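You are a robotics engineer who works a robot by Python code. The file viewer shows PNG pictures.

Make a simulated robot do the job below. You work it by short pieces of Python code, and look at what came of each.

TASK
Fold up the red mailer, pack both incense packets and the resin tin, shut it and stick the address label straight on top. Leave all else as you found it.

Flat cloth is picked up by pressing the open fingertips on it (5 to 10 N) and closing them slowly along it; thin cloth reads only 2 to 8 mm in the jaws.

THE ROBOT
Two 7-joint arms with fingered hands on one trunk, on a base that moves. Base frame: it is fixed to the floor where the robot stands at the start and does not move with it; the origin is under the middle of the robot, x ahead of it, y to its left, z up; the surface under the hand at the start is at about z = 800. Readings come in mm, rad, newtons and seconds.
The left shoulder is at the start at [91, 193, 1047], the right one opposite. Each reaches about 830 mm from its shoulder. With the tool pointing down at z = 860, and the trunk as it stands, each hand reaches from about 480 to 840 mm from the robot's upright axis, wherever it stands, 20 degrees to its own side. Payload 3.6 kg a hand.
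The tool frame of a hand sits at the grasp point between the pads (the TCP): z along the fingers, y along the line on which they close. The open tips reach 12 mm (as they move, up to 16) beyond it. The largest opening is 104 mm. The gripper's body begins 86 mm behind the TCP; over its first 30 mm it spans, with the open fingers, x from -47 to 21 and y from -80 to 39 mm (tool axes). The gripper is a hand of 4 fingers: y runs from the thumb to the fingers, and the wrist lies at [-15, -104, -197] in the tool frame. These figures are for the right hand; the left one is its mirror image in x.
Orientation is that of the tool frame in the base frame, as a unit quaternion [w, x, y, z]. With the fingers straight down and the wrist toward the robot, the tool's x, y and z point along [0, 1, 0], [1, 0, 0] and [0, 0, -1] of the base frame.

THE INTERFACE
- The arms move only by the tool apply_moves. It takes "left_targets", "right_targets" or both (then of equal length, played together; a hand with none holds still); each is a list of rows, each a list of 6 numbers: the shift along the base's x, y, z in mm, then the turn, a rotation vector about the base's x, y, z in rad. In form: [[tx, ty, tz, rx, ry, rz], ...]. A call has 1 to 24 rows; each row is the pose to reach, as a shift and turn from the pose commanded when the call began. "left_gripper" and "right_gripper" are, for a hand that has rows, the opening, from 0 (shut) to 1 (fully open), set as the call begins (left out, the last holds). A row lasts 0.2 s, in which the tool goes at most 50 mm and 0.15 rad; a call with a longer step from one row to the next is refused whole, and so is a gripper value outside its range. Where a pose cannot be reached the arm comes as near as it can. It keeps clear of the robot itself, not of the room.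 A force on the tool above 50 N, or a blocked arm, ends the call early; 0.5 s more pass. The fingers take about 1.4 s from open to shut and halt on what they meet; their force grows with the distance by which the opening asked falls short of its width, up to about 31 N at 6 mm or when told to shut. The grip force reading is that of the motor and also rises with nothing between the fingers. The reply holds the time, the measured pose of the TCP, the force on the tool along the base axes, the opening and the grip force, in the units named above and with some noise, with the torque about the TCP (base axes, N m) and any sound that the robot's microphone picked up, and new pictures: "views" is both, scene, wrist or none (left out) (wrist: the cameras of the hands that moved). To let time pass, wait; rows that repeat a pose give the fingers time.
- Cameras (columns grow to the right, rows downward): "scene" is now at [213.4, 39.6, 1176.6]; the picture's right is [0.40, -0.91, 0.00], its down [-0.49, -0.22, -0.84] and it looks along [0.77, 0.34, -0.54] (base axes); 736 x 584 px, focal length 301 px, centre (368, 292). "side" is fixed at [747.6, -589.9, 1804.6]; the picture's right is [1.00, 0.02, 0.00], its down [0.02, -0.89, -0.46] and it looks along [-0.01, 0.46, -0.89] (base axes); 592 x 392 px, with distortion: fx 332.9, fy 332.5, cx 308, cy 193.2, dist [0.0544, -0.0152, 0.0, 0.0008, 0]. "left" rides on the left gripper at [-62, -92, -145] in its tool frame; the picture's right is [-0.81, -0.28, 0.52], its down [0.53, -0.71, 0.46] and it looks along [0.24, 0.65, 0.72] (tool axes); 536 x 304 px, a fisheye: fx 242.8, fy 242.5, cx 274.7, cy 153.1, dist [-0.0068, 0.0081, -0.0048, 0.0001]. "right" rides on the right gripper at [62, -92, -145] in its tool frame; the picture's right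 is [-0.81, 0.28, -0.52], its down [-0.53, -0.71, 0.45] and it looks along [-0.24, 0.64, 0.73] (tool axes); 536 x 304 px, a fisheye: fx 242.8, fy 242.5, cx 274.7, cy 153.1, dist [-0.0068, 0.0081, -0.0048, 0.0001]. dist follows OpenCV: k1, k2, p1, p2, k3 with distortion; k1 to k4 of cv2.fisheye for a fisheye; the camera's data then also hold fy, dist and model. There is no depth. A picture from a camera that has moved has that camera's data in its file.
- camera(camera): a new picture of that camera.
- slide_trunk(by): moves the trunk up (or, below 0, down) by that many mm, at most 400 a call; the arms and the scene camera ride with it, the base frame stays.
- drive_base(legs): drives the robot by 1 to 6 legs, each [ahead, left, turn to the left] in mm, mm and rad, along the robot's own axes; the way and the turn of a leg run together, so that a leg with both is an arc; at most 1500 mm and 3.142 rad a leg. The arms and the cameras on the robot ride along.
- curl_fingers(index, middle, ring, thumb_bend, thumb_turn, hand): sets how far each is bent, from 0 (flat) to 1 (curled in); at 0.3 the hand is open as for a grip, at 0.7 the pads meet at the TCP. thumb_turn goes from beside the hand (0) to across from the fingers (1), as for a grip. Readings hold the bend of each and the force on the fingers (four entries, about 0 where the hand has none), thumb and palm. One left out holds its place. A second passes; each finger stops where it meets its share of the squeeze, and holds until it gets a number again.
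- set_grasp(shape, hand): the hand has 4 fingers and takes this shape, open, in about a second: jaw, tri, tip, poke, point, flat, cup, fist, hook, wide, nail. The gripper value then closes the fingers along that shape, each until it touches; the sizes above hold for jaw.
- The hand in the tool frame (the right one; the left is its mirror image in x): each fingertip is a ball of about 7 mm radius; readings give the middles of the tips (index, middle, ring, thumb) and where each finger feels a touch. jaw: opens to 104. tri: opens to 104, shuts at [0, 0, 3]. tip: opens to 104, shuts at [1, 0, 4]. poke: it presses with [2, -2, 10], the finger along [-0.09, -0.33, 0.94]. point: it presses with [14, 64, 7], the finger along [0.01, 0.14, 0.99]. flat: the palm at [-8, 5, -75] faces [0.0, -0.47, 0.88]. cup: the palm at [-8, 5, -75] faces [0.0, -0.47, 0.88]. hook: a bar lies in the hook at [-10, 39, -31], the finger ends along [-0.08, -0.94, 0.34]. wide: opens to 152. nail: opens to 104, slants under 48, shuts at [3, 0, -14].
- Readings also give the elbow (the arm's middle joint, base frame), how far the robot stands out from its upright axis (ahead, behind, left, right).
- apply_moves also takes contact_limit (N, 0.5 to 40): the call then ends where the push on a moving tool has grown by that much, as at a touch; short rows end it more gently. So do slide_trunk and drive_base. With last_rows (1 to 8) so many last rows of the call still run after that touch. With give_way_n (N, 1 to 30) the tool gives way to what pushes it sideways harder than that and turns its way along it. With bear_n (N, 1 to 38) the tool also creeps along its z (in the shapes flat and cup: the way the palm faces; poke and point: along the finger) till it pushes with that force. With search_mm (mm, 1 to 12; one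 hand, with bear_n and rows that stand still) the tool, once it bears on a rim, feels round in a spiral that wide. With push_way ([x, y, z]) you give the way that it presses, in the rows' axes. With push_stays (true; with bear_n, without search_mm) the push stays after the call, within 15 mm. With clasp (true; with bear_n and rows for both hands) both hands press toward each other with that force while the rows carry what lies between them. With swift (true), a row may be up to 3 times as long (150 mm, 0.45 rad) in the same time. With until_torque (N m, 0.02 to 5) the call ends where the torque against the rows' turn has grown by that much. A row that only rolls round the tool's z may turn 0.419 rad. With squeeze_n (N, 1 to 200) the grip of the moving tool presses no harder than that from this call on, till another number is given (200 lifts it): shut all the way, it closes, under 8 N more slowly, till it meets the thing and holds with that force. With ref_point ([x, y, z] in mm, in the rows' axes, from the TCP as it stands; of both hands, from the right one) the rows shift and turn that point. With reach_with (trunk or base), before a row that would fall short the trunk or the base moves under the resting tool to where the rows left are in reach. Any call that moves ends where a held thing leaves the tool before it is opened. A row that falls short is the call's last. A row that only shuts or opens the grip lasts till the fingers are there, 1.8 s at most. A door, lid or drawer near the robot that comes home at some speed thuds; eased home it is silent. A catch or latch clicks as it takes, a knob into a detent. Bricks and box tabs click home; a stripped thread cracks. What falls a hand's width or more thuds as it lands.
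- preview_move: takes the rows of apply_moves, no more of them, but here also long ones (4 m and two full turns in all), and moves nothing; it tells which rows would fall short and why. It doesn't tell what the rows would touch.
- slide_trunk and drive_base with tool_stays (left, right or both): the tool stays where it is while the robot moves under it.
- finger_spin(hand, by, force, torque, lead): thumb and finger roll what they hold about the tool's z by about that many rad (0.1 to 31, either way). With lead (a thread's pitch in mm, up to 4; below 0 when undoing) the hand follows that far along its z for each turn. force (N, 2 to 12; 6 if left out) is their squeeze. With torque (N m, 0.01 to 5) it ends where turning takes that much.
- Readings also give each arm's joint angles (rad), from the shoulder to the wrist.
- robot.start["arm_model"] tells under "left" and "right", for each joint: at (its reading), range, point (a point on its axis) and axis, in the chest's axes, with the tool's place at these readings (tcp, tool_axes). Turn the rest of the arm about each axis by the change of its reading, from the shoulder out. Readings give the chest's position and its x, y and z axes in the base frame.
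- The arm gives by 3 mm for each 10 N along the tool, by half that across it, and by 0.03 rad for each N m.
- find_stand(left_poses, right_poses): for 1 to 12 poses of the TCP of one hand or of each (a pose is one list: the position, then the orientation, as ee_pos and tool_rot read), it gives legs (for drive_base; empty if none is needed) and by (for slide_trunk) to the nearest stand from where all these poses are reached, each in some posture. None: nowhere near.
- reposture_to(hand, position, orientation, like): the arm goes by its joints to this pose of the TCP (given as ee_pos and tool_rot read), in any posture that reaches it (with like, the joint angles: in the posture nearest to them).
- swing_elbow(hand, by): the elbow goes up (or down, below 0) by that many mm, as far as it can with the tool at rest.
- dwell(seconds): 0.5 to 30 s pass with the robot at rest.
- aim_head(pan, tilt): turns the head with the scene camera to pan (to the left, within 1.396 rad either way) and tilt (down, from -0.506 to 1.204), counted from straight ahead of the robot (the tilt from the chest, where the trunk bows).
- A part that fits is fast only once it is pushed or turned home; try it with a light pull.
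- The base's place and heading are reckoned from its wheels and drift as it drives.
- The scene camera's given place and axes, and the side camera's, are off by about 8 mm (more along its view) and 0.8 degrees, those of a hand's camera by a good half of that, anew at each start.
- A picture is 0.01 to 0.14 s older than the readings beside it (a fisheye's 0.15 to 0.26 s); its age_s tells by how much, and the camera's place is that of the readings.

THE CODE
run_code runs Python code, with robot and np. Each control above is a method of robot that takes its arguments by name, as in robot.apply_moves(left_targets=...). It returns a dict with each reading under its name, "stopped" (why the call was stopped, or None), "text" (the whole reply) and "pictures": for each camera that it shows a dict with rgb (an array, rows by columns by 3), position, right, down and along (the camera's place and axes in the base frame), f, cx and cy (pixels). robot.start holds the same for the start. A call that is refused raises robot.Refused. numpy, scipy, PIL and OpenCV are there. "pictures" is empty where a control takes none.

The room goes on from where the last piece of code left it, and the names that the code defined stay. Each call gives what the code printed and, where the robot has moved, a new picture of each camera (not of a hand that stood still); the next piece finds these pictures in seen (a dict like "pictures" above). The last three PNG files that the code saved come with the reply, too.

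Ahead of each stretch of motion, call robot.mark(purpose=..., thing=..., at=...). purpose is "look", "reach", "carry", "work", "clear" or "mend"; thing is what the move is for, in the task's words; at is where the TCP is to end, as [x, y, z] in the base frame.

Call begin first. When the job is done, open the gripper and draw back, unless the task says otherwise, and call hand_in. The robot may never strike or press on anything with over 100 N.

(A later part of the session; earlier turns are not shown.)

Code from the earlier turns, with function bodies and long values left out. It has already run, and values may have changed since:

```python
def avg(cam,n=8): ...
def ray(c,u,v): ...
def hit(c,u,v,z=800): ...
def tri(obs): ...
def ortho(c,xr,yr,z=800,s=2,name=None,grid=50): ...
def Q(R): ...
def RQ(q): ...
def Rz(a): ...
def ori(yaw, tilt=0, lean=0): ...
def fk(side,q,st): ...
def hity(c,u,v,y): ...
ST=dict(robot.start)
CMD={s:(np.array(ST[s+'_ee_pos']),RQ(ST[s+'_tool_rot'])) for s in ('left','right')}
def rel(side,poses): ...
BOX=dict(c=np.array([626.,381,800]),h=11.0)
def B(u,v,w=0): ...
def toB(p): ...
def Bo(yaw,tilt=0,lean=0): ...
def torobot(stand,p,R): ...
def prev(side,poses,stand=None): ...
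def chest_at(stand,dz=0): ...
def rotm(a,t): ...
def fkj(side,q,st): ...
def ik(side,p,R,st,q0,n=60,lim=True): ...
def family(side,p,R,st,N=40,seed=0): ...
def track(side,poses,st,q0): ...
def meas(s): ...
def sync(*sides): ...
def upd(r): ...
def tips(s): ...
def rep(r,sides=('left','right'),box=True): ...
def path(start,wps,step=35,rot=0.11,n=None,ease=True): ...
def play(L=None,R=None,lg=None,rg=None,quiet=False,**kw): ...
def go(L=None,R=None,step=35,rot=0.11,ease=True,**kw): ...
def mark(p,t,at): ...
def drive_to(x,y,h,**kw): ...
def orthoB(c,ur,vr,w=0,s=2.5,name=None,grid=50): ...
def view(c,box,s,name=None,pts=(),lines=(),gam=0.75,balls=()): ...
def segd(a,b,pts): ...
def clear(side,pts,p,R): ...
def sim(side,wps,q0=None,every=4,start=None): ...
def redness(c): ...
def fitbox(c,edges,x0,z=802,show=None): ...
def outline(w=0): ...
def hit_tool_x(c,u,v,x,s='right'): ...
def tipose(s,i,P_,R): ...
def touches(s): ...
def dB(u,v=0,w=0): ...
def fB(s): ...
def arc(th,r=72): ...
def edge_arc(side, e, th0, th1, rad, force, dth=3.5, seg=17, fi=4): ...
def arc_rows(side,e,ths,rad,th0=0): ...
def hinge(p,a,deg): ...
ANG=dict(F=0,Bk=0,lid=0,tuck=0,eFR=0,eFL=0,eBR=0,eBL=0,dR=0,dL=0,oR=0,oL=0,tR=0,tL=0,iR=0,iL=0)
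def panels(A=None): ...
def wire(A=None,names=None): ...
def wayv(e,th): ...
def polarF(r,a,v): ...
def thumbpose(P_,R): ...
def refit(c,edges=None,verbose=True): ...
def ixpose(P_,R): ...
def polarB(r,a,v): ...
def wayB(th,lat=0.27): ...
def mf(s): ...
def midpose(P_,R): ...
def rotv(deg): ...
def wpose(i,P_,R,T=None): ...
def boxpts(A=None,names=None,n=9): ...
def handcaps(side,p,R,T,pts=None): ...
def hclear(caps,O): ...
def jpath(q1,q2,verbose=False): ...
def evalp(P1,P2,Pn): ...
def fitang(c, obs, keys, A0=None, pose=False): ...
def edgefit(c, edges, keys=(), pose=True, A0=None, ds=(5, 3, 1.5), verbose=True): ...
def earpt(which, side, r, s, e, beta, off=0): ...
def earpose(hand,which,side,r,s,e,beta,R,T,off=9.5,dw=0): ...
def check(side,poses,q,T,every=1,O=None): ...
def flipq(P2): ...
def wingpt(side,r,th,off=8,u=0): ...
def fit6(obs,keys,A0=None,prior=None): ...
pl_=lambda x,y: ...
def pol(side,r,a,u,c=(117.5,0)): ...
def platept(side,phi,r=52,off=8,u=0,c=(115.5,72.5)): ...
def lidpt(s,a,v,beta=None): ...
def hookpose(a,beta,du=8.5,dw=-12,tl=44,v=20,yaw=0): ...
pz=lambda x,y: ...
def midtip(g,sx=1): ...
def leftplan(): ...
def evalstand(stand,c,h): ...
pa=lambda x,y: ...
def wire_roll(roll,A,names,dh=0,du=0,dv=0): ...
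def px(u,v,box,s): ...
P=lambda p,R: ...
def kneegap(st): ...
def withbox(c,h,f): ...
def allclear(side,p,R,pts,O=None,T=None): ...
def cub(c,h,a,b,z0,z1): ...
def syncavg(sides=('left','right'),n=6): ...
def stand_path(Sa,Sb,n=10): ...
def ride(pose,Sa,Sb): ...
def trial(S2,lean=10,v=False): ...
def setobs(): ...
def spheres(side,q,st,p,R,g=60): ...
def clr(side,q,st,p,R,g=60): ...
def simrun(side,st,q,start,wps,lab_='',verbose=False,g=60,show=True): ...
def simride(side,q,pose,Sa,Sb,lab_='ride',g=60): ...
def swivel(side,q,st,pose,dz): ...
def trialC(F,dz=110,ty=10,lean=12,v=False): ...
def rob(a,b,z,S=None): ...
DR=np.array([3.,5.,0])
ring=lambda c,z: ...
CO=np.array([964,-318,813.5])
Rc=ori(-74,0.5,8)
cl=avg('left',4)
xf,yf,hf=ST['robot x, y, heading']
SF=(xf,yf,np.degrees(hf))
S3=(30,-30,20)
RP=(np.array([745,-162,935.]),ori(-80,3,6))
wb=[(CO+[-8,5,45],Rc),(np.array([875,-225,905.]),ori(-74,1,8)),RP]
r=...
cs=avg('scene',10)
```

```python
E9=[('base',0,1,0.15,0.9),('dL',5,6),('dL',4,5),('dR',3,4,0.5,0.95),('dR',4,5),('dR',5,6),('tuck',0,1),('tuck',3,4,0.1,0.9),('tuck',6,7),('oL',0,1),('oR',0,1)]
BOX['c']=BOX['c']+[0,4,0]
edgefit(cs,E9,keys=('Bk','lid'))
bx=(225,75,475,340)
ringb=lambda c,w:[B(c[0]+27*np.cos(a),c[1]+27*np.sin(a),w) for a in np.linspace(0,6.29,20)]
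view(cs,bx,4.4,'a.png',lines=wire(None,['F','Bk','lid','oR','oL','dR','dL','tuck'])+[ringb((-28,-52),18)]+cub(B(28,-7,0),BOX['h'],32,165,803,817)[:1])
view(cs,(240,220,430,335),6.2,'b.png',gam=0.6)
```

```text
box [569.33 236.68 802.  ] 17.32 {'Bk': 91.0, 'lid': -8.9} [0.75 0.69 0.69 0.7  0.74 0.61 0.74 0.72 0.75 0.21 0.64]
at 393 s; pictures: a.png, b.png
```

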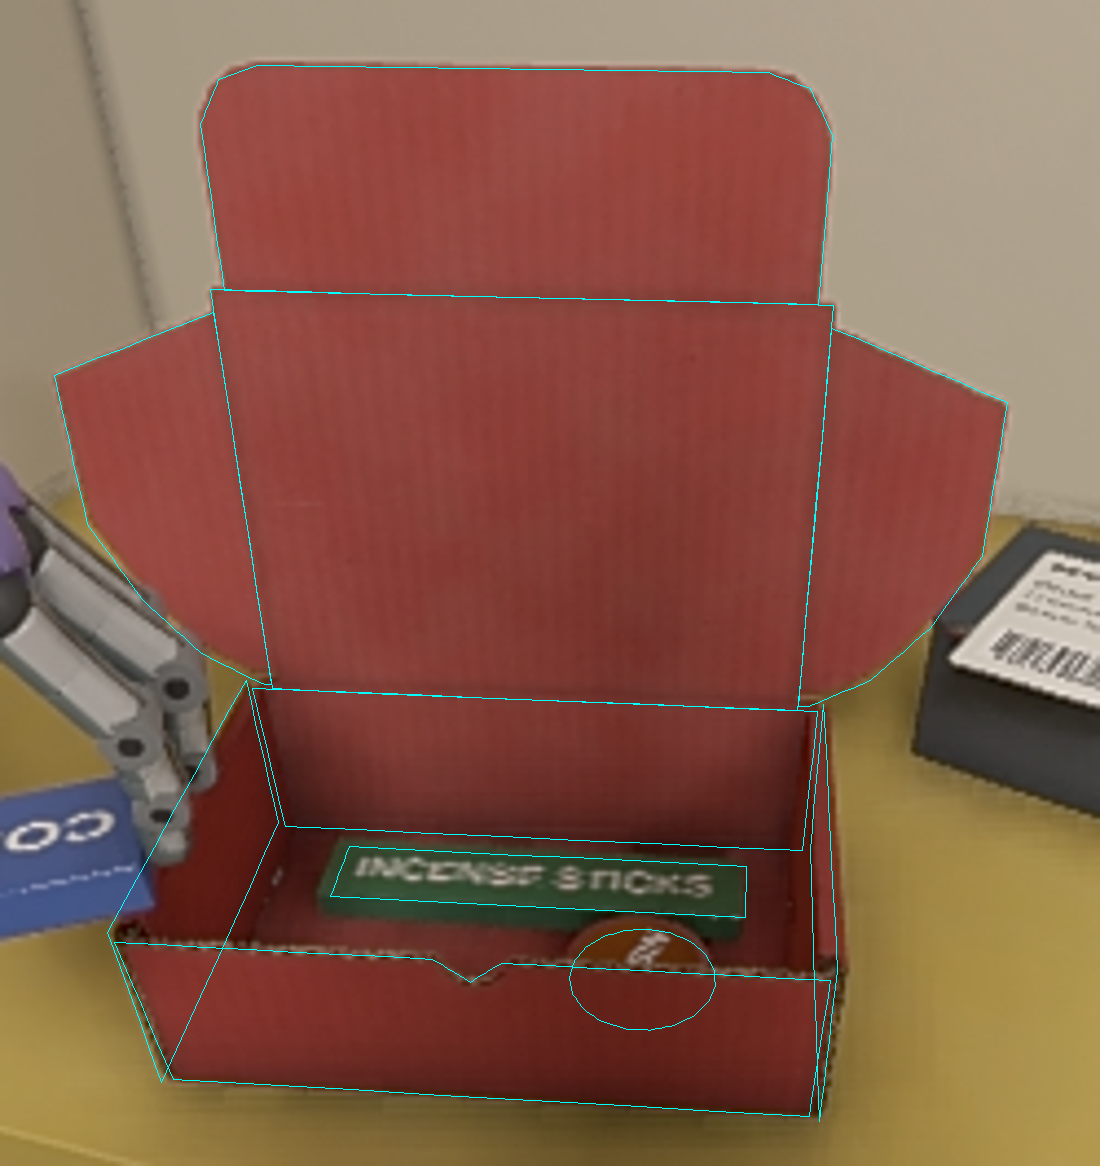

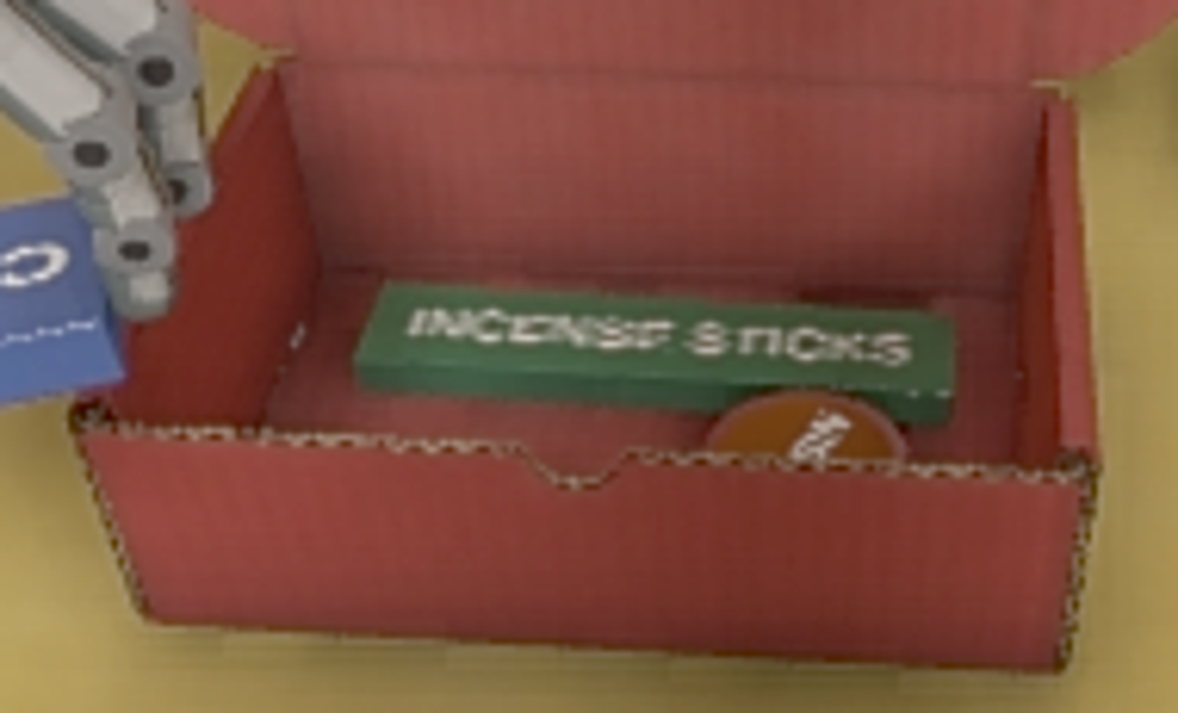

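```python
setobs()
def lidframe(a,bk=None):
    b=np.radians(180-(ANG['Bk'] if bk is None else bk)); a=np.radians(a)
    H=np.array([75-71*np.cos(b),0,71*np.sin(b)])
    return H,np.array([-np.cos(a),0,np.sin(a)]),np.array([-np.sin(a),0,-np.cos(a)])
def flappt(sg,e,a,r=64,d=50,off=8):
    H,l,n=lidframe(a); e=np.radians(e); vv=np.array([0,sg,0.])
    m=np.sin(e)*vv-np.cos(e)*n
    return H+r*l+106*vv+d*(np.cos(e)*vv+np.sin(e)*n)+off*m
def flappose(sg,e,a,tilt,off=8,yaw=4,lean=12,r=64,d=50):
    R=Bo(sg*yaw,tilt,-sg*lean); return (B(*flappt(sg,e,a,r,d,off))-R@np.array([-6*sg,30,4.]),R)
A0=180-ANG['Bk']-ANG['lid']; print(A0,lidframe(A0))
pre=flappose(-1,0,A0,0,off=18,d=52); pre0=flappose(-1,0,A0,0,off=20,d=95,yaw=-8)
wR=[(np.array([455,-170,900.]),ori(68,0,0)),(np.array([590,-10,945.]),ori(38,0,6)),pre0,pre]
q=simrun('right',ST,ST['right_joint angles'],CMD['right'],wR,'to flap',g=45,verbose=False)
sw=[flappose(-1,e,A0,t) for e,t in ((0,0),(25,3),(50,12),(75,22),(100,32),(125,40),(150,44),(170,45),(185,45))]
for p,R in sw: print(toB(p).round(0),'thumb',toB(p+R@np.array([0,-30,3])).round(0))
q=simrun('right',ST,q,pre,sw,'sweep',g=45)
wL=[(B(-40,50,112),Bo(-85,1,8)),(B(-28,41,70),Bo(-90,0.5,8)),(B(-26,40,15.5),Bo(-90,0.5,8))]
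q=simrun('left',ST,ST['left_joint angles'],CMD['left'],wL,'place',g=72)
```

```text
97.90557454798605 (array([73.74,  0.  , 70.99]), array([0.14, 0.  , 0.99]), array([-0.99,  0.  ,  0.14]))
to flap True 19 {'card': 27, 'blk': 47, 'hd': 542, 'armbox': 86, 'handbox': 10, 'tab': 155, 'wall': 522, 'lim': 11} q [ 2.3  0.6 -1.4  1.6  1.2 -1.3  1.1] el [ 486. -238. 1070.]
[  60. -161.  136.] thumb [  30. -158.  133.]
[  38. -159.  137.] thumb [   9. -157.  133.]
[  19. -149.  135.] thumb [  -9. -146.  126.]
[   8. -131.  132.] thumb [ -19. -129.  118.]
[   5. -110.  128.] thumb [ -19. -108.  109.]
[ 12. -89. 123.] thumb [ -9. -87. 102.]
[ 27. -72. 120.] thumb [  8. -70.  97.]
[ 43. -63. 117.] thumb [ 24. -61.  94.]
[ 55. -61. 116.] thumb [ 36. -59.  92.]
sweep True 9 {'card': 59, 'blk': 59, 'hd': 425, 'armbox': 48, 'handbox': -4, 'tab': 118, 'wall': 438, 'lim': 34} q [ 2.1  0.5 -1.7  1.9 -0.  -1.4  1.8] el [ 492. -191. 1014.]
place True 7 {'card': 396, 'blk': 175, 'hd': 60, 'armbox': 44, 'handbox': -1, 'tab': 119, 'wall': 73, 'lim': 63} q [ 2.1  0.8 -1.5  1.5  2.  -1.  -1. ] el [ 213.  452. 1023.]
at 393 s; pictures: none, as the robot has not moved
```

```python
for wR in ([(np.array([440,-200,905.]),ori(84,0,0)),(np.array([500,-50,945.]),ori(66,0,3)),(np.array([620,40,950.]),ori(36,0,8)),pre0,pre],
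           [(np.array([430,-190,905.]),ori(88,0,0)),(np.array([490,-20,945.]),ori(68,0,3)),(np.array([610,50,950.]),ori(36,0,8)),pre0,pre]):
    q=simrun('right',ST,ST['right_joint angles'],CMD['right'],wR,'to flap',g=45,verbose=wR[0][0][0]==430)
```

```text
to flap True 20 {'card': 29, 'blk': 47, 'hd': 542, 'armbox': 86, 'handbox': 10, 'tab': 157, 'wall': 522, 'lim': 19} q [ 2.3  0.6 -1.5  1.6  1.2 -1.2  1.2] el [ 485. -239. 1079.]
0 True [ 419. -305.  841.] [ 141. -486. 1036.] [ 2.2  2.1 -1.6  2.2  2.1 -1.3 -1.2] {'card': 75, 'blk': 361, 'hd': 810, 'armbox': 454, 'handbox': 356, 'tab': 156, 'wall': 836, 'lim': 36}
1 True [ 420. -287.  854.] [ 149. -487. 1038.] [ 2.3  2.1 -1.6  2.2  2.1 -1.3 -1.1] {'card': 79, 'blk': 349, 'hd': 811, 'armbox': 439, 'handbox': 338, 'tab': 167, 'wall': 837, 'lim': 31}
2 True [ 421. -267.  866.] [ 161. -488. 1039.] [ 2.3  2.1 -1.5  2.2  2.1 -1.3 -1. ] {'card': 83, 'blk': 336, 'hd': 812, 'armbox': 424, 'handbox': 319, 'tab': 177, 'wall': 838, 'lim': 28}
3 True [ 423. -246.  879.] [ 177. -488. 1041.] [ 2.3  2.  -1.5  2.3  2.1 -1.3 -0.9] {'card': 86, 'blk': 322, 'hd': 800, 'armbox': 408, 'handbox': 299, 'tab': 188, 'wall': 824, 'lim': 24}
4 True [ 426. -222.  892.] [ 198. -488. 1043.] [ 2.3  2.  -1.5  2.3  2.1 -1.3 -0.8] {'card': 89, 'blk': 309, 'hd': 776, 'armbox': 390, 'handbox': 278, 'tab': 199, 'wall': 800, 'lim': 21}
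5 True [ 429. -196.  903.] [ 223. -485. 1045.] [ 2.3  1.9 -1.4  2.3  2.1 -1.3 -0.8] {'card': 98, 'blk': 295, 'hd': 750, 'armbox': 371, 'handbox': 255, 'tab': 208, 'wall': 775, 'lim': 19}
6 True [ 434. -167.  912.] [ 250. -480. 1048.] [ 2.3  1.8 -1.4  2.3  2.1 -1.2 -0.6] {'card': 111, 'blk': 278, 'hd': 721, 'armbox': 349, 'handbox': 230, 'tab': 217, 'wall': 745, 'lim': 16}
7 True [ 442. -132.  922.] [ 284. -470. 1052.] [ 2.3  1.7 -1.4  2.4  2.  -1.2 -0.4] {'card': 125, 'blk': 259, 'hd': 688, 'armbox': 325, 'handbox': 202, 'tab': 225, 'wall': 712, 'lim': 15}
8 True [453. -95. 931.] [ 325. -453. 1057.] [ 2.3  1.5 -1.3  2.4  1.9 -1.2 -0.2] {'card': 134, 'blk': 239, 'hd': 654, 'armbox': 299, 'handbox': 174, 'tab': 233, 'wall': 676, 'lim': 15}
9 True [467. -59. 939.] [ 363. -429. 1062.] [ 2.3  1.4 -1.3  2.3  1.8 -1.2  0. ] {'card': 137, 'blk': 220, 'hd': 624, 'armbox': 275, 'handbox': 148, 'tab': 217, 'wall': 643, 'lim': 19}
10 True [484. -29. 944.] [ 393. -404. 1067.] [ 2.3  1.3 -1.3  2.3  1.7 -1.2  0.2] {'card': 133, 'blk': 202, 'hd': 600, 'armbox': 255, 'handbox': 121, 'tab': 208, 'wall': 615, 'lim': 24}
11 True [503.  -5. 946.] [ 412. -384. 1070.] [ 2.3  1.2 -1.4  2.2  1.6 -1.2  0.4] {'card': 120, 'blk': 182, 'hd': 588, 'armbox': 240, 'handbox': 99, 'tab': 204, 'wall': 596, 'lim': 30}
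12 True [529.  16. 948.] [ 430. -363. 1074.] [ 2.3  1.1 -1.4  2.1  1.6 -1.2  0.5] {'card': 105, 'blk': 158, 'hd': 584, 'armbox': 224, 'handbox': 85, 'tab': 202, 'wall': 581, 'lim': 37}
13 True [558.  33. 949.] [ 444. -342. 1077.] [ 2.3  1.  -1.4  2.   1.5 -1.2  0.6] {'card': 93, 'blk': 134, 'hd': 587, 'armbox': 199, 'handbox': 82, 'tab': 202, 'wall': 570, 'lim': 47}
14 True [587.  45. 950.] [ 454. -324. 1079.] [ 2.3  0.9 -1.4  1.9  1.4 -1.2  0.7] {'card': 81, 'blk': 111, 'hd': 594, 'armbox': 175, 'handbox': 62, 'tab': 202, 'wall': 566, 'lim': 57}
15 True [616.  51. 950.] [ 461. -311. 1080.] [ 2.3  0.9 -1.4  1.8  1.4 -1.2  0.8] {'card': 71, 'blk': 90, 'hd': 589, 'armbox': 157, 'handbox': 41, 'tab': 202, 'wall': 568, 'lim': 64}
16 True [652.  52. 946.] [ 467. -299. 1077.] [ 2.3  0.8 -1.4  1.7  1.4 -1.2  0.8] {'card': 52, 'blk': 65, 'hd': 597, 'armbox': 134, 'handbox': 13, 'tab': 198, 'wall': 573, 'lim': 66}
17 True [685.  54. 940.] [ 472. -285. 1073.] [ 2.3  0.8 -1.4  1.6  1.4 -1.1  0.7] {'card': 36, 'blk': 51, 'hd': 606, 'armbox': 117, 'handbox': 20, 'tab': 194, 'wall': 578, 'lim': 68}
18 True [702.  56. 936.] [ 476. -277. 1072.] [ 2.3  0.8 -1.4  1.5  1.4 -1.1  0.7] {'card': 30, 'blk': 47, 'hd': 610, 'armbox': 108, 'handbox': 29, 'tab': 192, 'wall': 580, 'lim': 69}
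19 True [702.  63. 936.] [ 477. -271. 1074.] [ 2.3  0.8 -1.5  1.5  1.3 -1.1  0.9] {'card': 39, 'blk': 47, 'hd': 598, 'armbox': 102, 'handbox': 27, 'tab': 194, 'wall': 577, 'lim': 68}
20 True [697.  81. 936.] [ 481. -257. 1078.] [ 2.3  0.7 -1.5  1.5  1.3 -1.2  1. ] {'card': 57, 'blk': 47, 'hd': 573, 'armbox': 92, 'handbox': 17, 'tab': 198, 'wall': 552, 'lim': 66}
21 True [685. 102. 937.] [ 485. -240. 1082.] [ 2.3  0.6 -1.5  1.6  1.2 -1.2  1.2] {'card': 70, 'blk': 49, 'hd': 542, 'armbox': 86, 'handbox': 10, 'tab': 202, 'wall': 522, 'lim': 65}
to flap True 22 {'card': 30, 'blk': 47, 'hd': 542, 'armbox': 86, 'handbox': 10, 'tab': 156, 'wall': 522, 'lim': 15} q [ 2.3  0.6 -1.5  1.6  1.2 -1.2  1.2] el [ 485. -240. 1082.]
at 393 s; pictures: none, as the robot has not moved
```

```python
pre=flappose(-1,0,A0,0,off=17,d=53,lean=7); pre0=flappose(-1,0,A0,0,off=20,d=88,yaw=-3,lean=2)
wR=[(np.array([435,-190,905.]),ori(86,0,0)),(np.array([500,-30,945.]),ori(62,0,0)),(np.array([615,40,950.]),ori(30,0,0)),pre0,pre]
q=simrun('right',ST,ST['right_joint angles'],CMD['right'],wR,'to flap',g=45)
RR=path(CMD['right'],wR,step=38,rot=0.125); n=len(RR)
wL=[(B(-42,50,112),Bo(-85,1,8)),(B(-28,41,70),Bo(-90,0.5,8)),(B(-26,40,16),Bo(-90,0.5,8))]
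LL=path(CMD['left'],wL,n=13); LL=LL+[LL[-1]]*(n-13); print(n)
if simrun.w['card']>40:
    mark('carry','incense coils packet',wL[-1][0])
    r=play(L=LL,R=RR)
cs=avg('scene',6); cd=avg('side',6); cr=avg('right',6)
view(cs,(180,60,520,345),3.4,'a.png')
view(cd,(220,40,340,160),8,'b.png')
view(cr,(0,0,536,304),2.2,'c.png',gam=0.7)
```

```text
to flap True 21 {'card': 65, 'blk': 51, 'hd': 529, 'armbox': 87, 'handbox': 9, 'tab': 156, 'wall': 509, 'lim': 14} q [ 2.3  0.6 -1.5  1.5  1.1 -1.3  1.1] el [ 488. -226. 1079.]
20
  >> left joints allow a turn about the tool's z of: [2.269, -3.491]
  >> right joints allow a turn about the tool's z of: [1.571, -1.745]
 left: t=397.1 p=[532.3 268.5 817.6] box=[-25.9  41.4  15.6] err=[-0.3  1.4 -0.4] 0.012 F=[-0.1, 0.9, 3.8] gap=68.1 g=9.7 ff=[6.4, 3.2, 4.3, 0.0, 10.2, 0.0]
     q=[2.08, 0.759, -1.501, 1.522, 1.953, -1.049, -1.033] elbow=[209.1, 453.3, 1019.2]
     left_touch [[-5.7, 39.1, 4.1], [11.4, 38.1, 4.3], [26.8, 36.7, 6.0], [-0.6, -36.9, 4.0]]
 right: t=397.1 p=[683.6 100.4 936.1] box=[  68.5 -164.1  134.1] err=[-0.2 -0.9 -1.2] 0.002 F=[0.5, 1.1, 0.4] gap=45.0 g=0.1 ff=[0.0, 0.1, 0.0, 0.0, 0.0, 0.0]
     q=[2.309, 0.609, -1.473, 1.541, 1.15, -1.328, 1.122] elbow=[485.5, -227.7, 1079.3]
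at 397 s; pictures: scene, right, left, side, a.png, b.png, c.png
```

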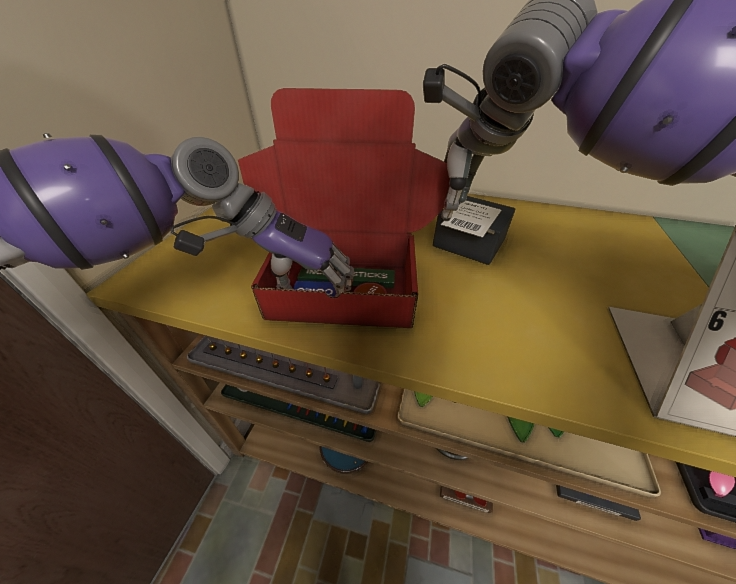

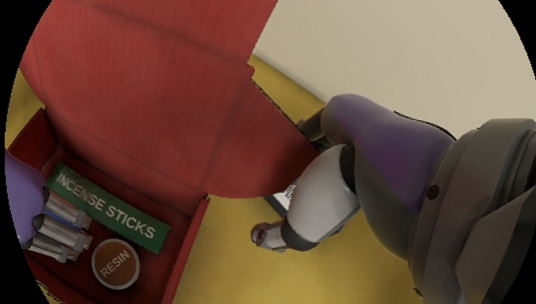

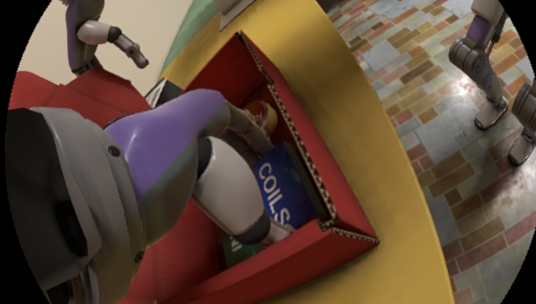

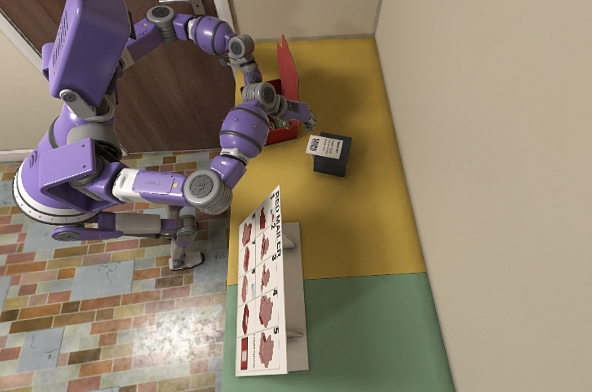

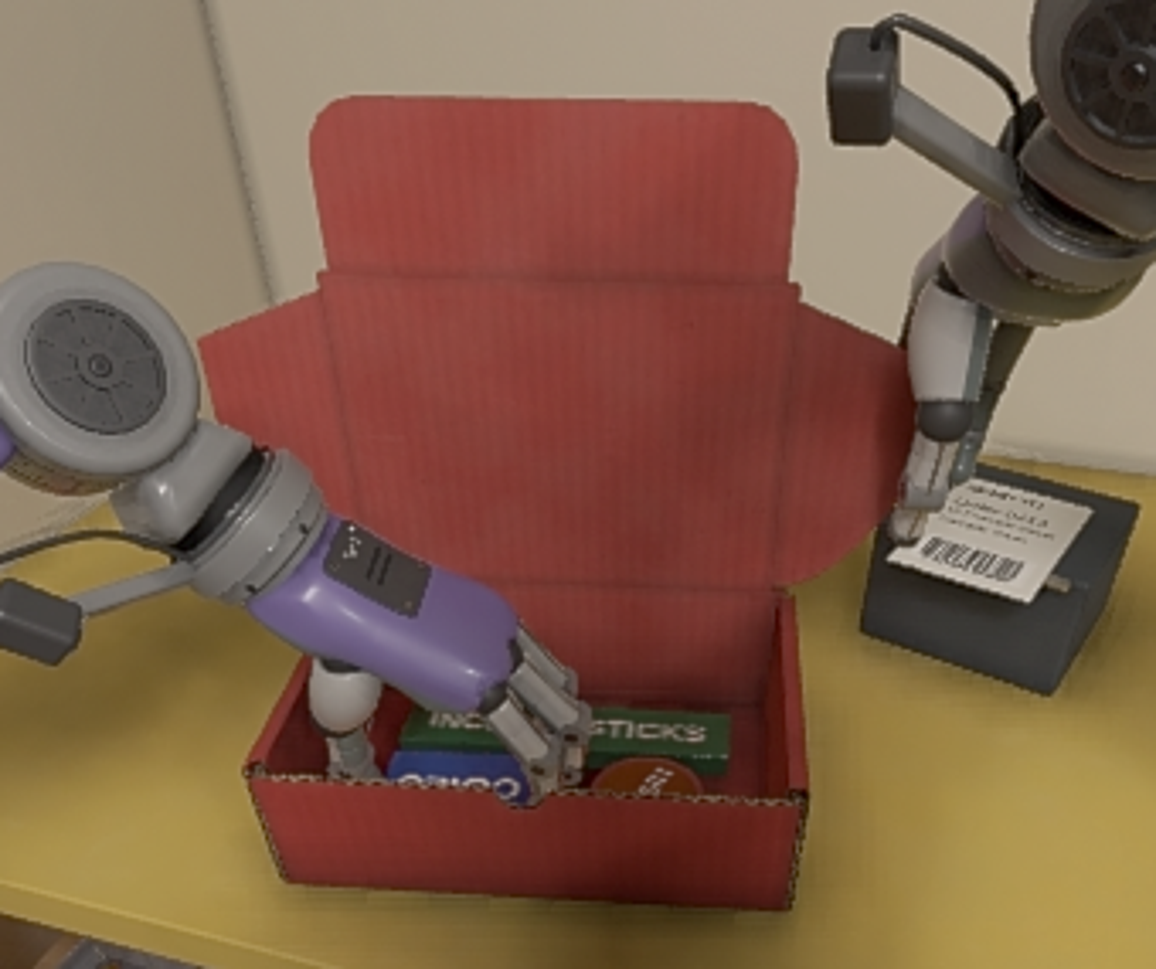

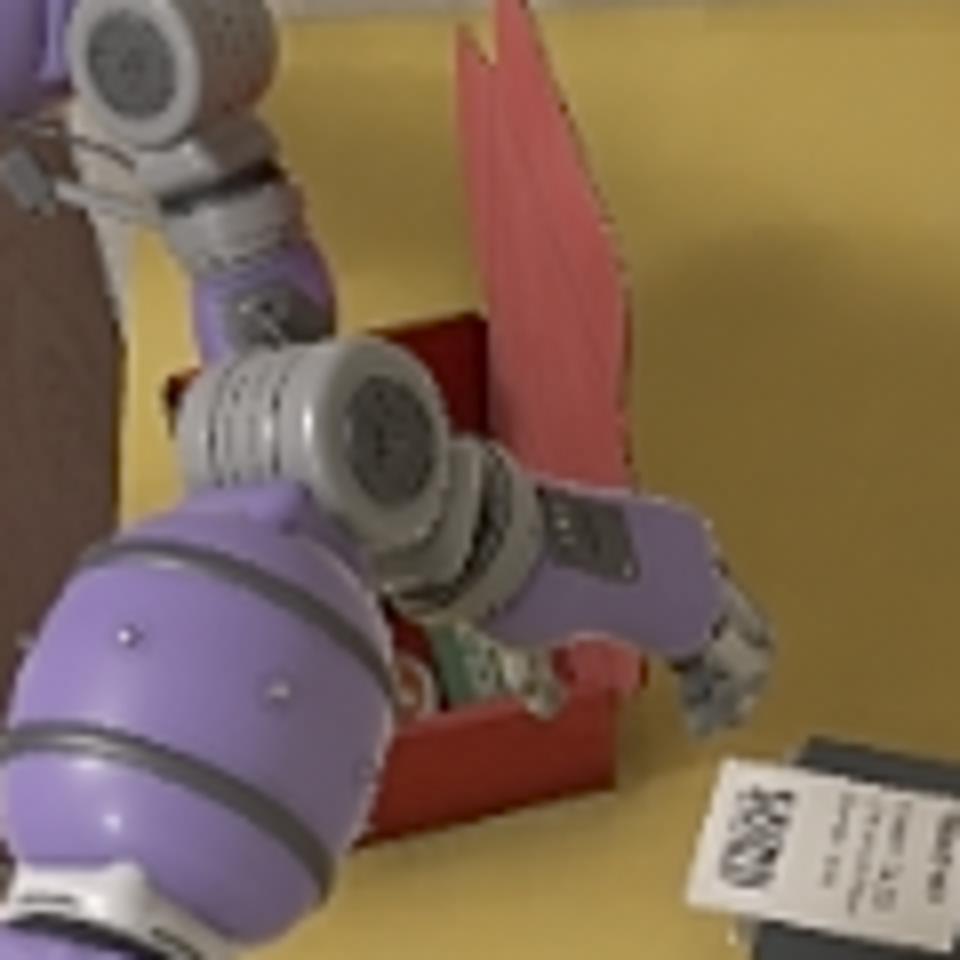

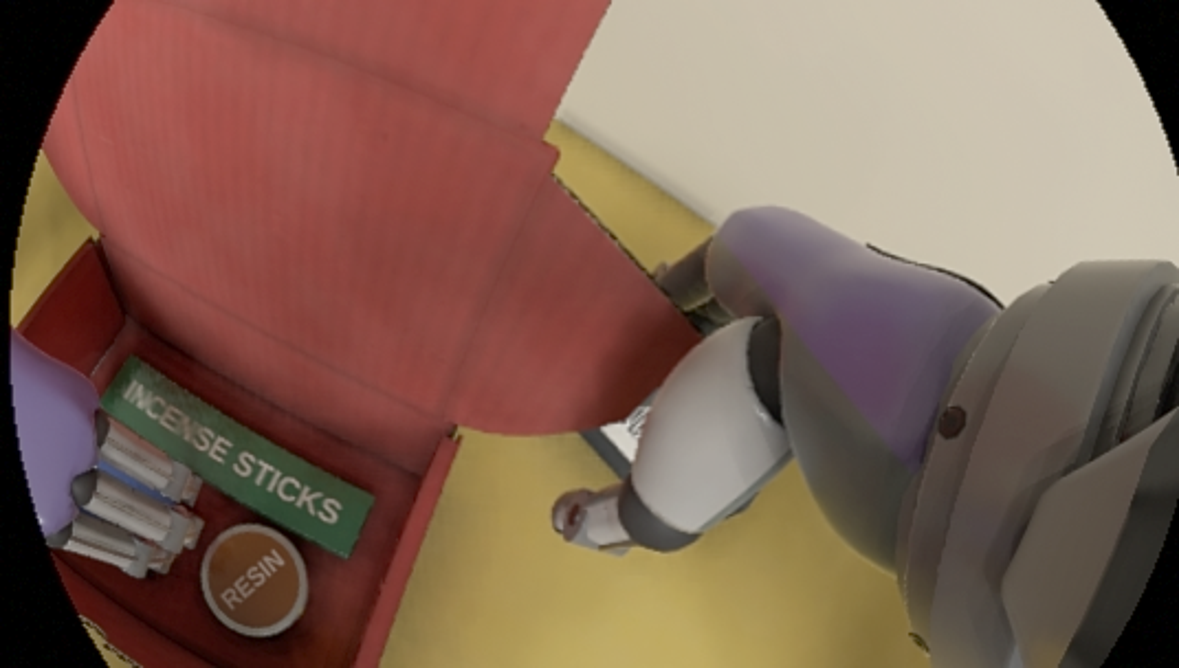

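```python
mark('work','red mailer: right dust flap in',flappose(-1,150,A0,44)[0])
sync('left')
r=play(L=[CMD['left']]*3,bear_n=16,push_way=[0,0,-1],push_stays=True)
sw=[flappose(-1,e,A0-da,t,r=68,d=49,lean=ln) for e,t,da,ln in ((0,0,0,8),(20,2,3,9),(45,10,5,10),(70,20,3,12),(95,30,0,12),(120,39,0,12),(150,44,-3,12))]
r=go(R=sw,step=15,rot=0.1); rep(r,['left'])
cs=avg('scene',6); cd=avg('side',6); cr=avg('right',6)
view(cs,(180,60,520,345),3.4,'a.png')
view(cd,(220,30,340,160),7,'b.png')
view(cr,(0,0,536,304),2.2,'c.png',gam=0.7)
```

```text
>> left joints allow a turn about the tool's z of: [2.269, -3.491]
 left: t=398.0 p=[533.1 266.5 817.3] box=[-25.7  39.3  15.3] err=[0. 0. 0.] 0.000 F=[-1.5, 0.0, 13.5] gap=68.0 g=10.1 ff=[6.0, 2.9, 13.3, 0.0, 10.3, 0.0]
     q=[2.068, 0.764, -1.496, 1.527, 1.95, -1.035, -1.044] elbow=[210.1, 454.6, 1018.4]
     left_mean force [-1.4, 0.78, 9.72]
     left_still pressing with 16
     left_touch [[-6.1, 37.7, 3.7], [10.6, 38.1, 4.0], [26.6, 37.0, 4.4], [-0.5, -37.4, 2.9]]
  >> right joints allow a turn about the tool's z of: [0.873, -6.283]
 right: t=401.6 p=[623.7 175.9 928.2] box=[ 33.8 -74.2 126.2] err=[ 2.3 -1.   1.4] 0.005 F=[-1.9, -2.2, 0.3] gap=44.9 g=0.0 ff=[1.2, 0.1, 0.0, 0.0, 0.0, 0.0]
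     q=[2.101, 0.552, -1.66, 2.053, 0.009, -1.452, 1.791] elbow=[491.0, -208.2, 1020.9]
     right_touch [[10.2, 31.8, 12.1], None, None, None]
  >> right joints allow a turn about the tool's z of: [0.873, -6.283]
 left: t=401.6 p=[532.8 266.5 816.4] box=[-26.   39.3  14.4] err=[-0.3  0.  -0.9] 0.005 F=[-2.1, 1.0, 15.0] gap=67.3 g=10.0 ff=[5.7, 3.3, 14.7, 0.0, 10.3, 0.0]
     q=[2.061, 0.764, -1.496, 1.527, 1.948, -1.025, -1.047] elbow=[207.4, 454.4, 1016.7]
     left_still pressing with 16
     left_touch [[-5.7, 38.0, 3.8], [11.8, 37.7, 3.2], [25.7, 37.0, 4.7], [0.8, -37.6, 3.1]]
at 402 s; pictures: scene, right, side, a.png, b.png, c.png
```

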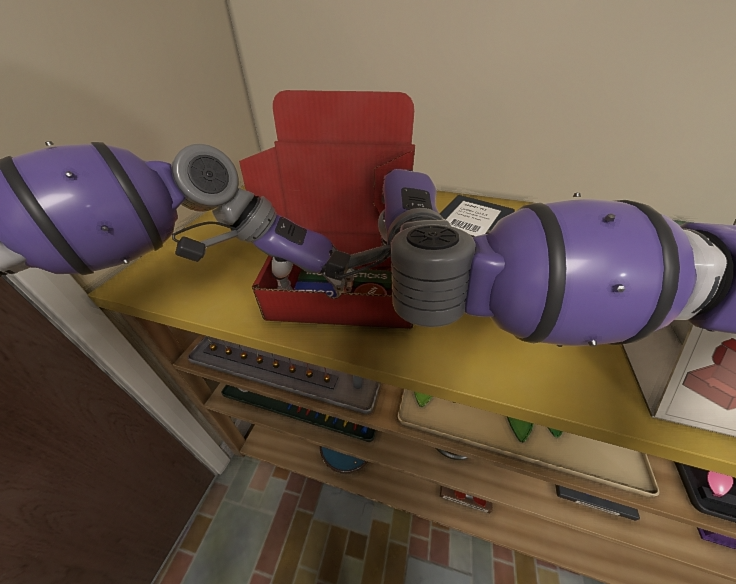

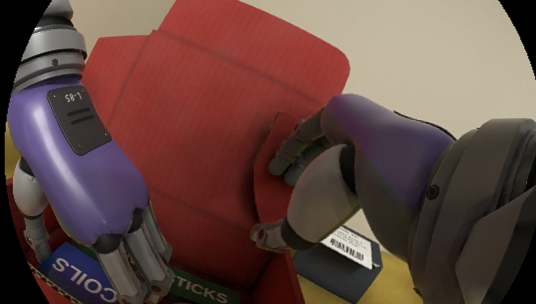

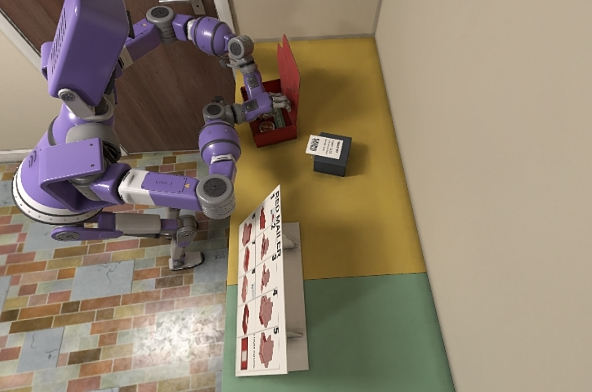

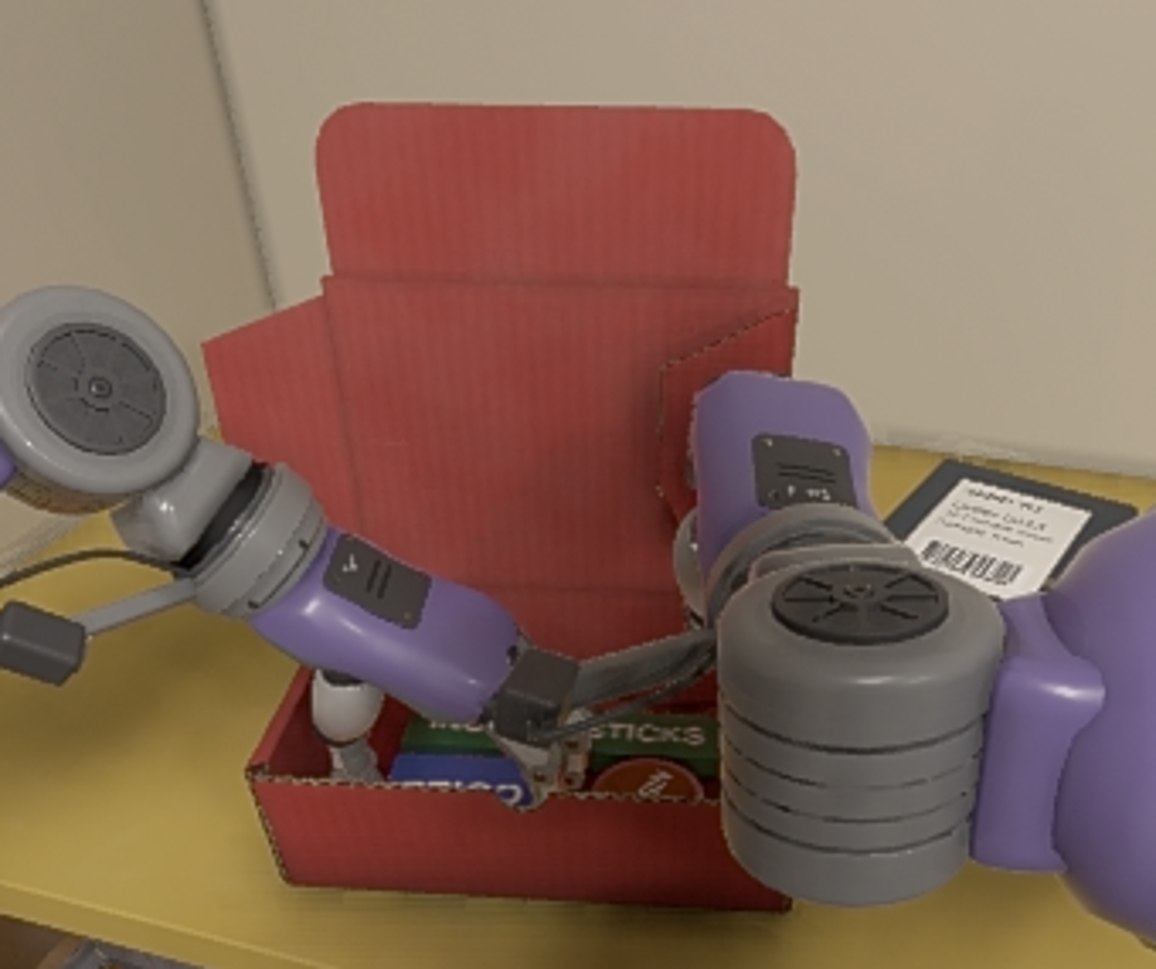

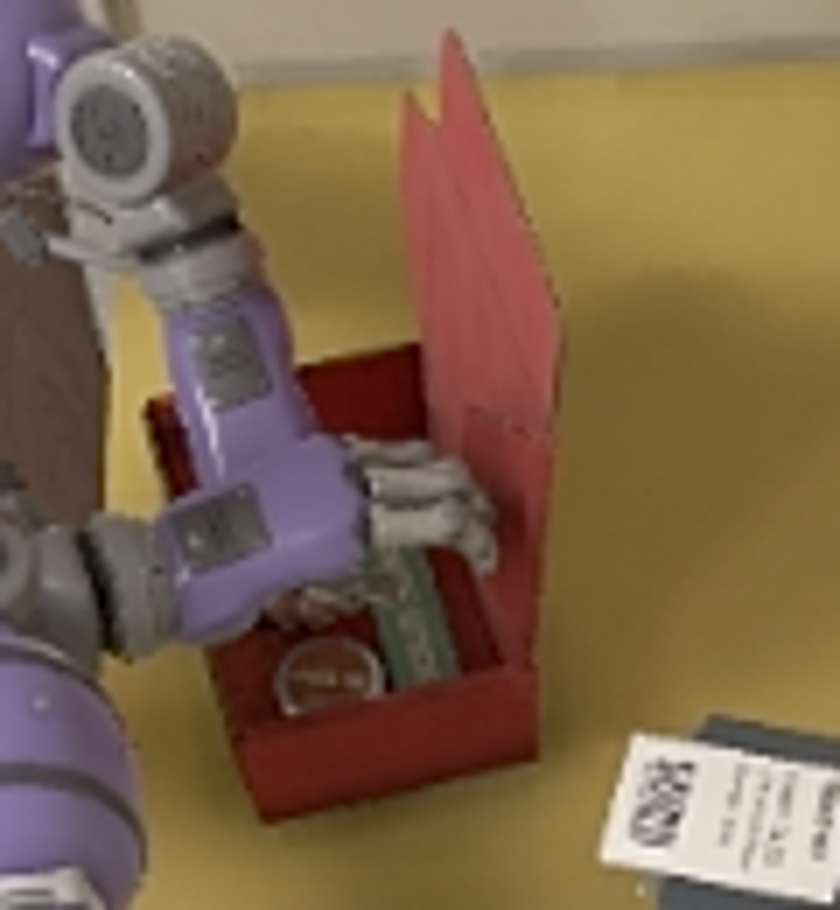

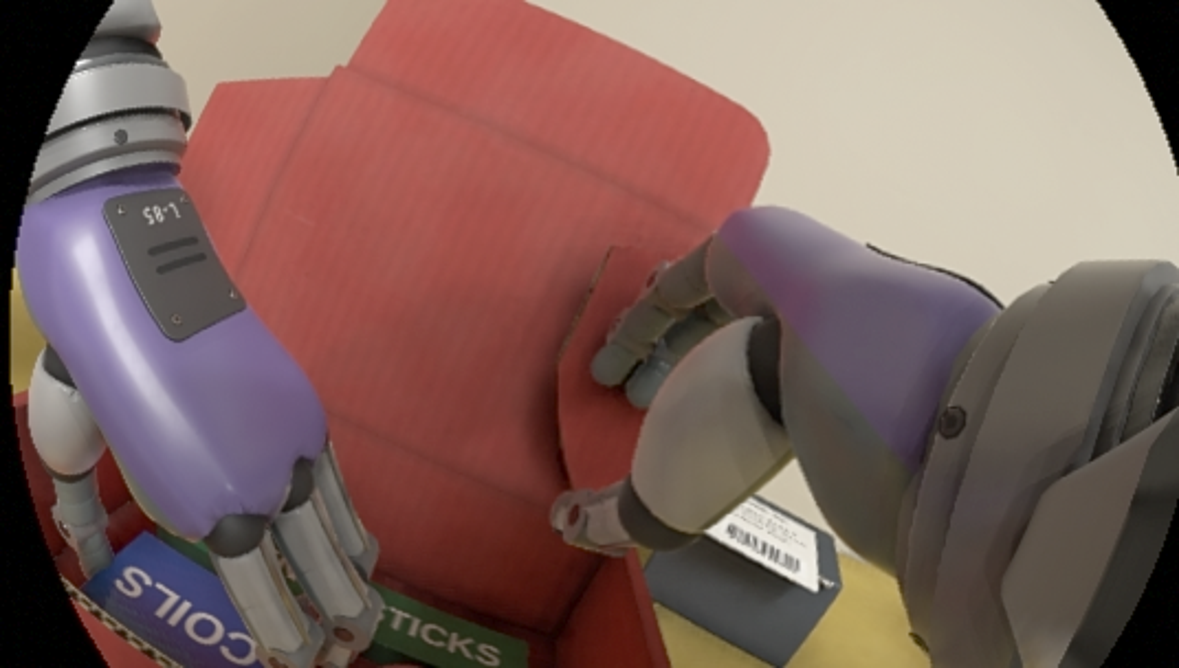

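```python
r=go(R=[flappose(-1,165,A0+3,45,r=68,d=49),flappose(-1,179,A0+3,45,r=68,d=49)],step=8,rot=0.1)
cd=avg('side',6); view(cd,(240,30,320,130),9,'b.png')
cr=avg('right',4); view(cr,(160,40,400,260),4,'c.png',gam=0.7)
```

```text
>> right joints allow a turn about the tool's z of: [1.571, -6.283]
 right: t=403.0 p=[640.1 191.7 924. ] box=[ 54.2 -64.  122. ] err=[ 0.3 -1.8  1.9] 0.006 F=[-0.9, -1.4, 0.9] gap=44.5 g=0.0 ff=[1.8, 0.1, 0.0, 0.0, 0.0, 0.0]
     q=[2.093, 0.504, -1.672, 1.95, -0.021, -1.398, 1.808] elbow=[489.7, -195.9, 1018.7]
     right_touch [[9.2, 29.6, 12.1], None, None, None]
at 403 s; pictures: scene, right, side, b.png, c.png
```

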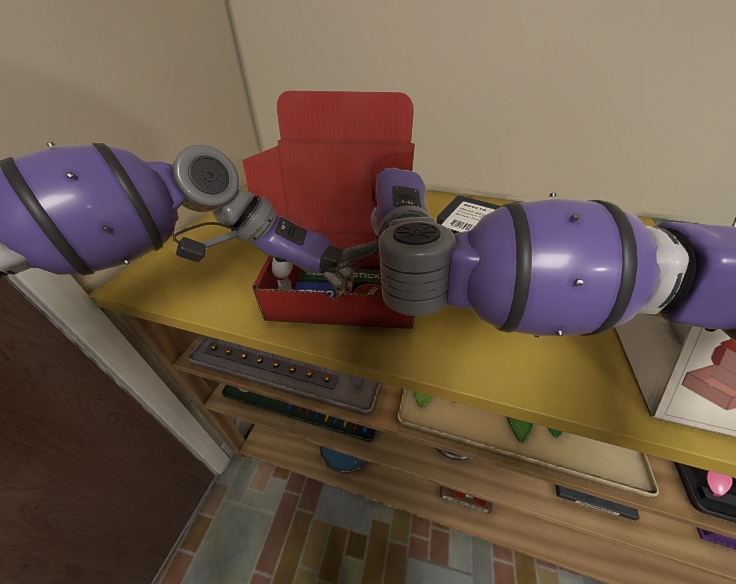

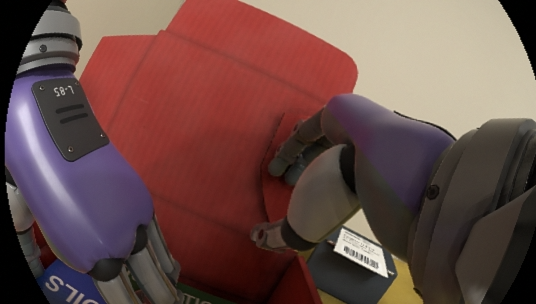

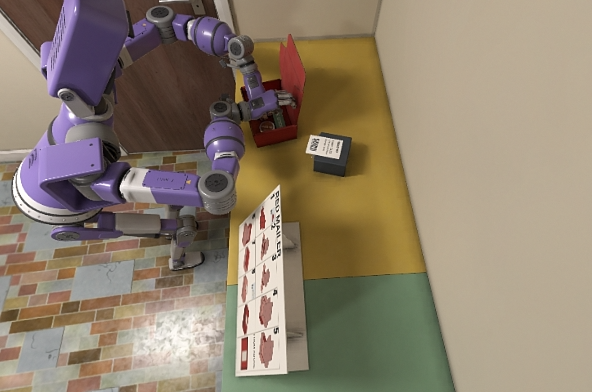

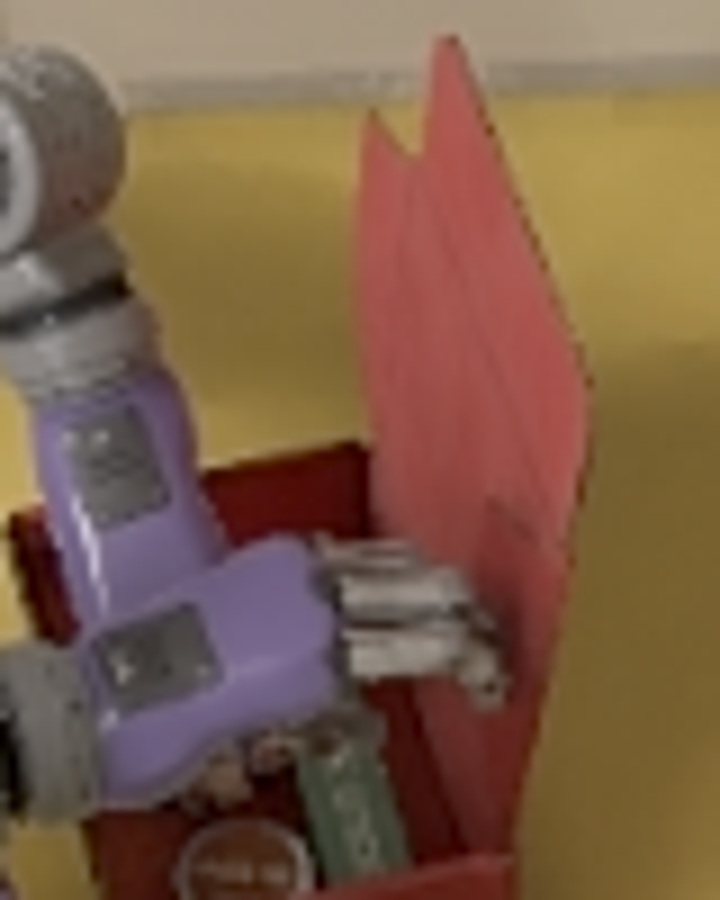

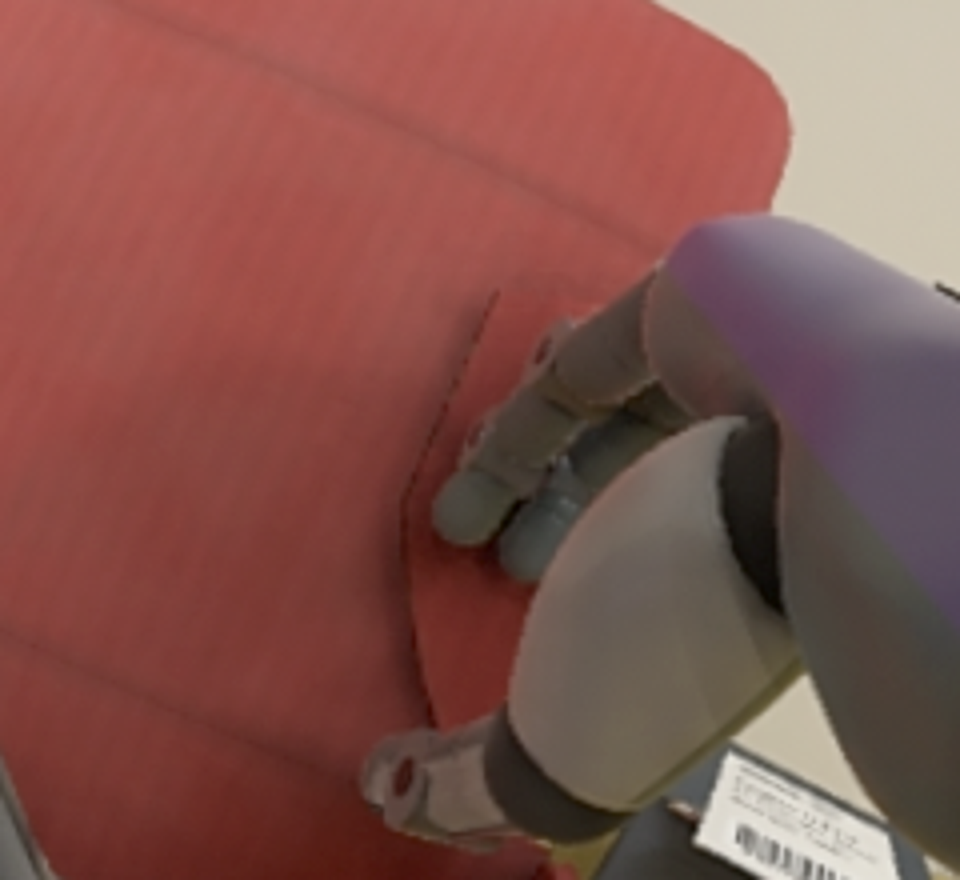

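```python
cs=avg('scene',8)
edgefit(cs,[('dL',5,6),('dL',4,5),('tuck',0,1),('tuck',3,4,0.1,0.9),('tuck',6,7)],keys=('lid',),pose=False,A0={'lid':-16})
A1=180-ANG['Bk']-ANG['lid']; H,l,n=lidframe(A1)
p,R=meas('right'); t=toB(p+R@np.array(ST['right_touch'][0]))-H; print(A1,'contact off the lid',t@n,'depth',t[1]+106,'r',t@l, 180-np.degrees(np.arctan2(t@n-1,t[1]+106)))
view(cs,(225,75,475,340),4,'a.png',lines=wire(dict(dR=172),['lid','tuck','dL','dR']))
```

```text
box [569.33 236.68 802.  ] 17.32 {'lid': -15.6} [0.71 0.6  0.74 0.25 0.74]
104.56798976778057 contact off the lid 7.426416085779129 depth 51.34308808534612 r 65.10601309601746 172.86561124204894
at 403 s; pictures: a.png
```

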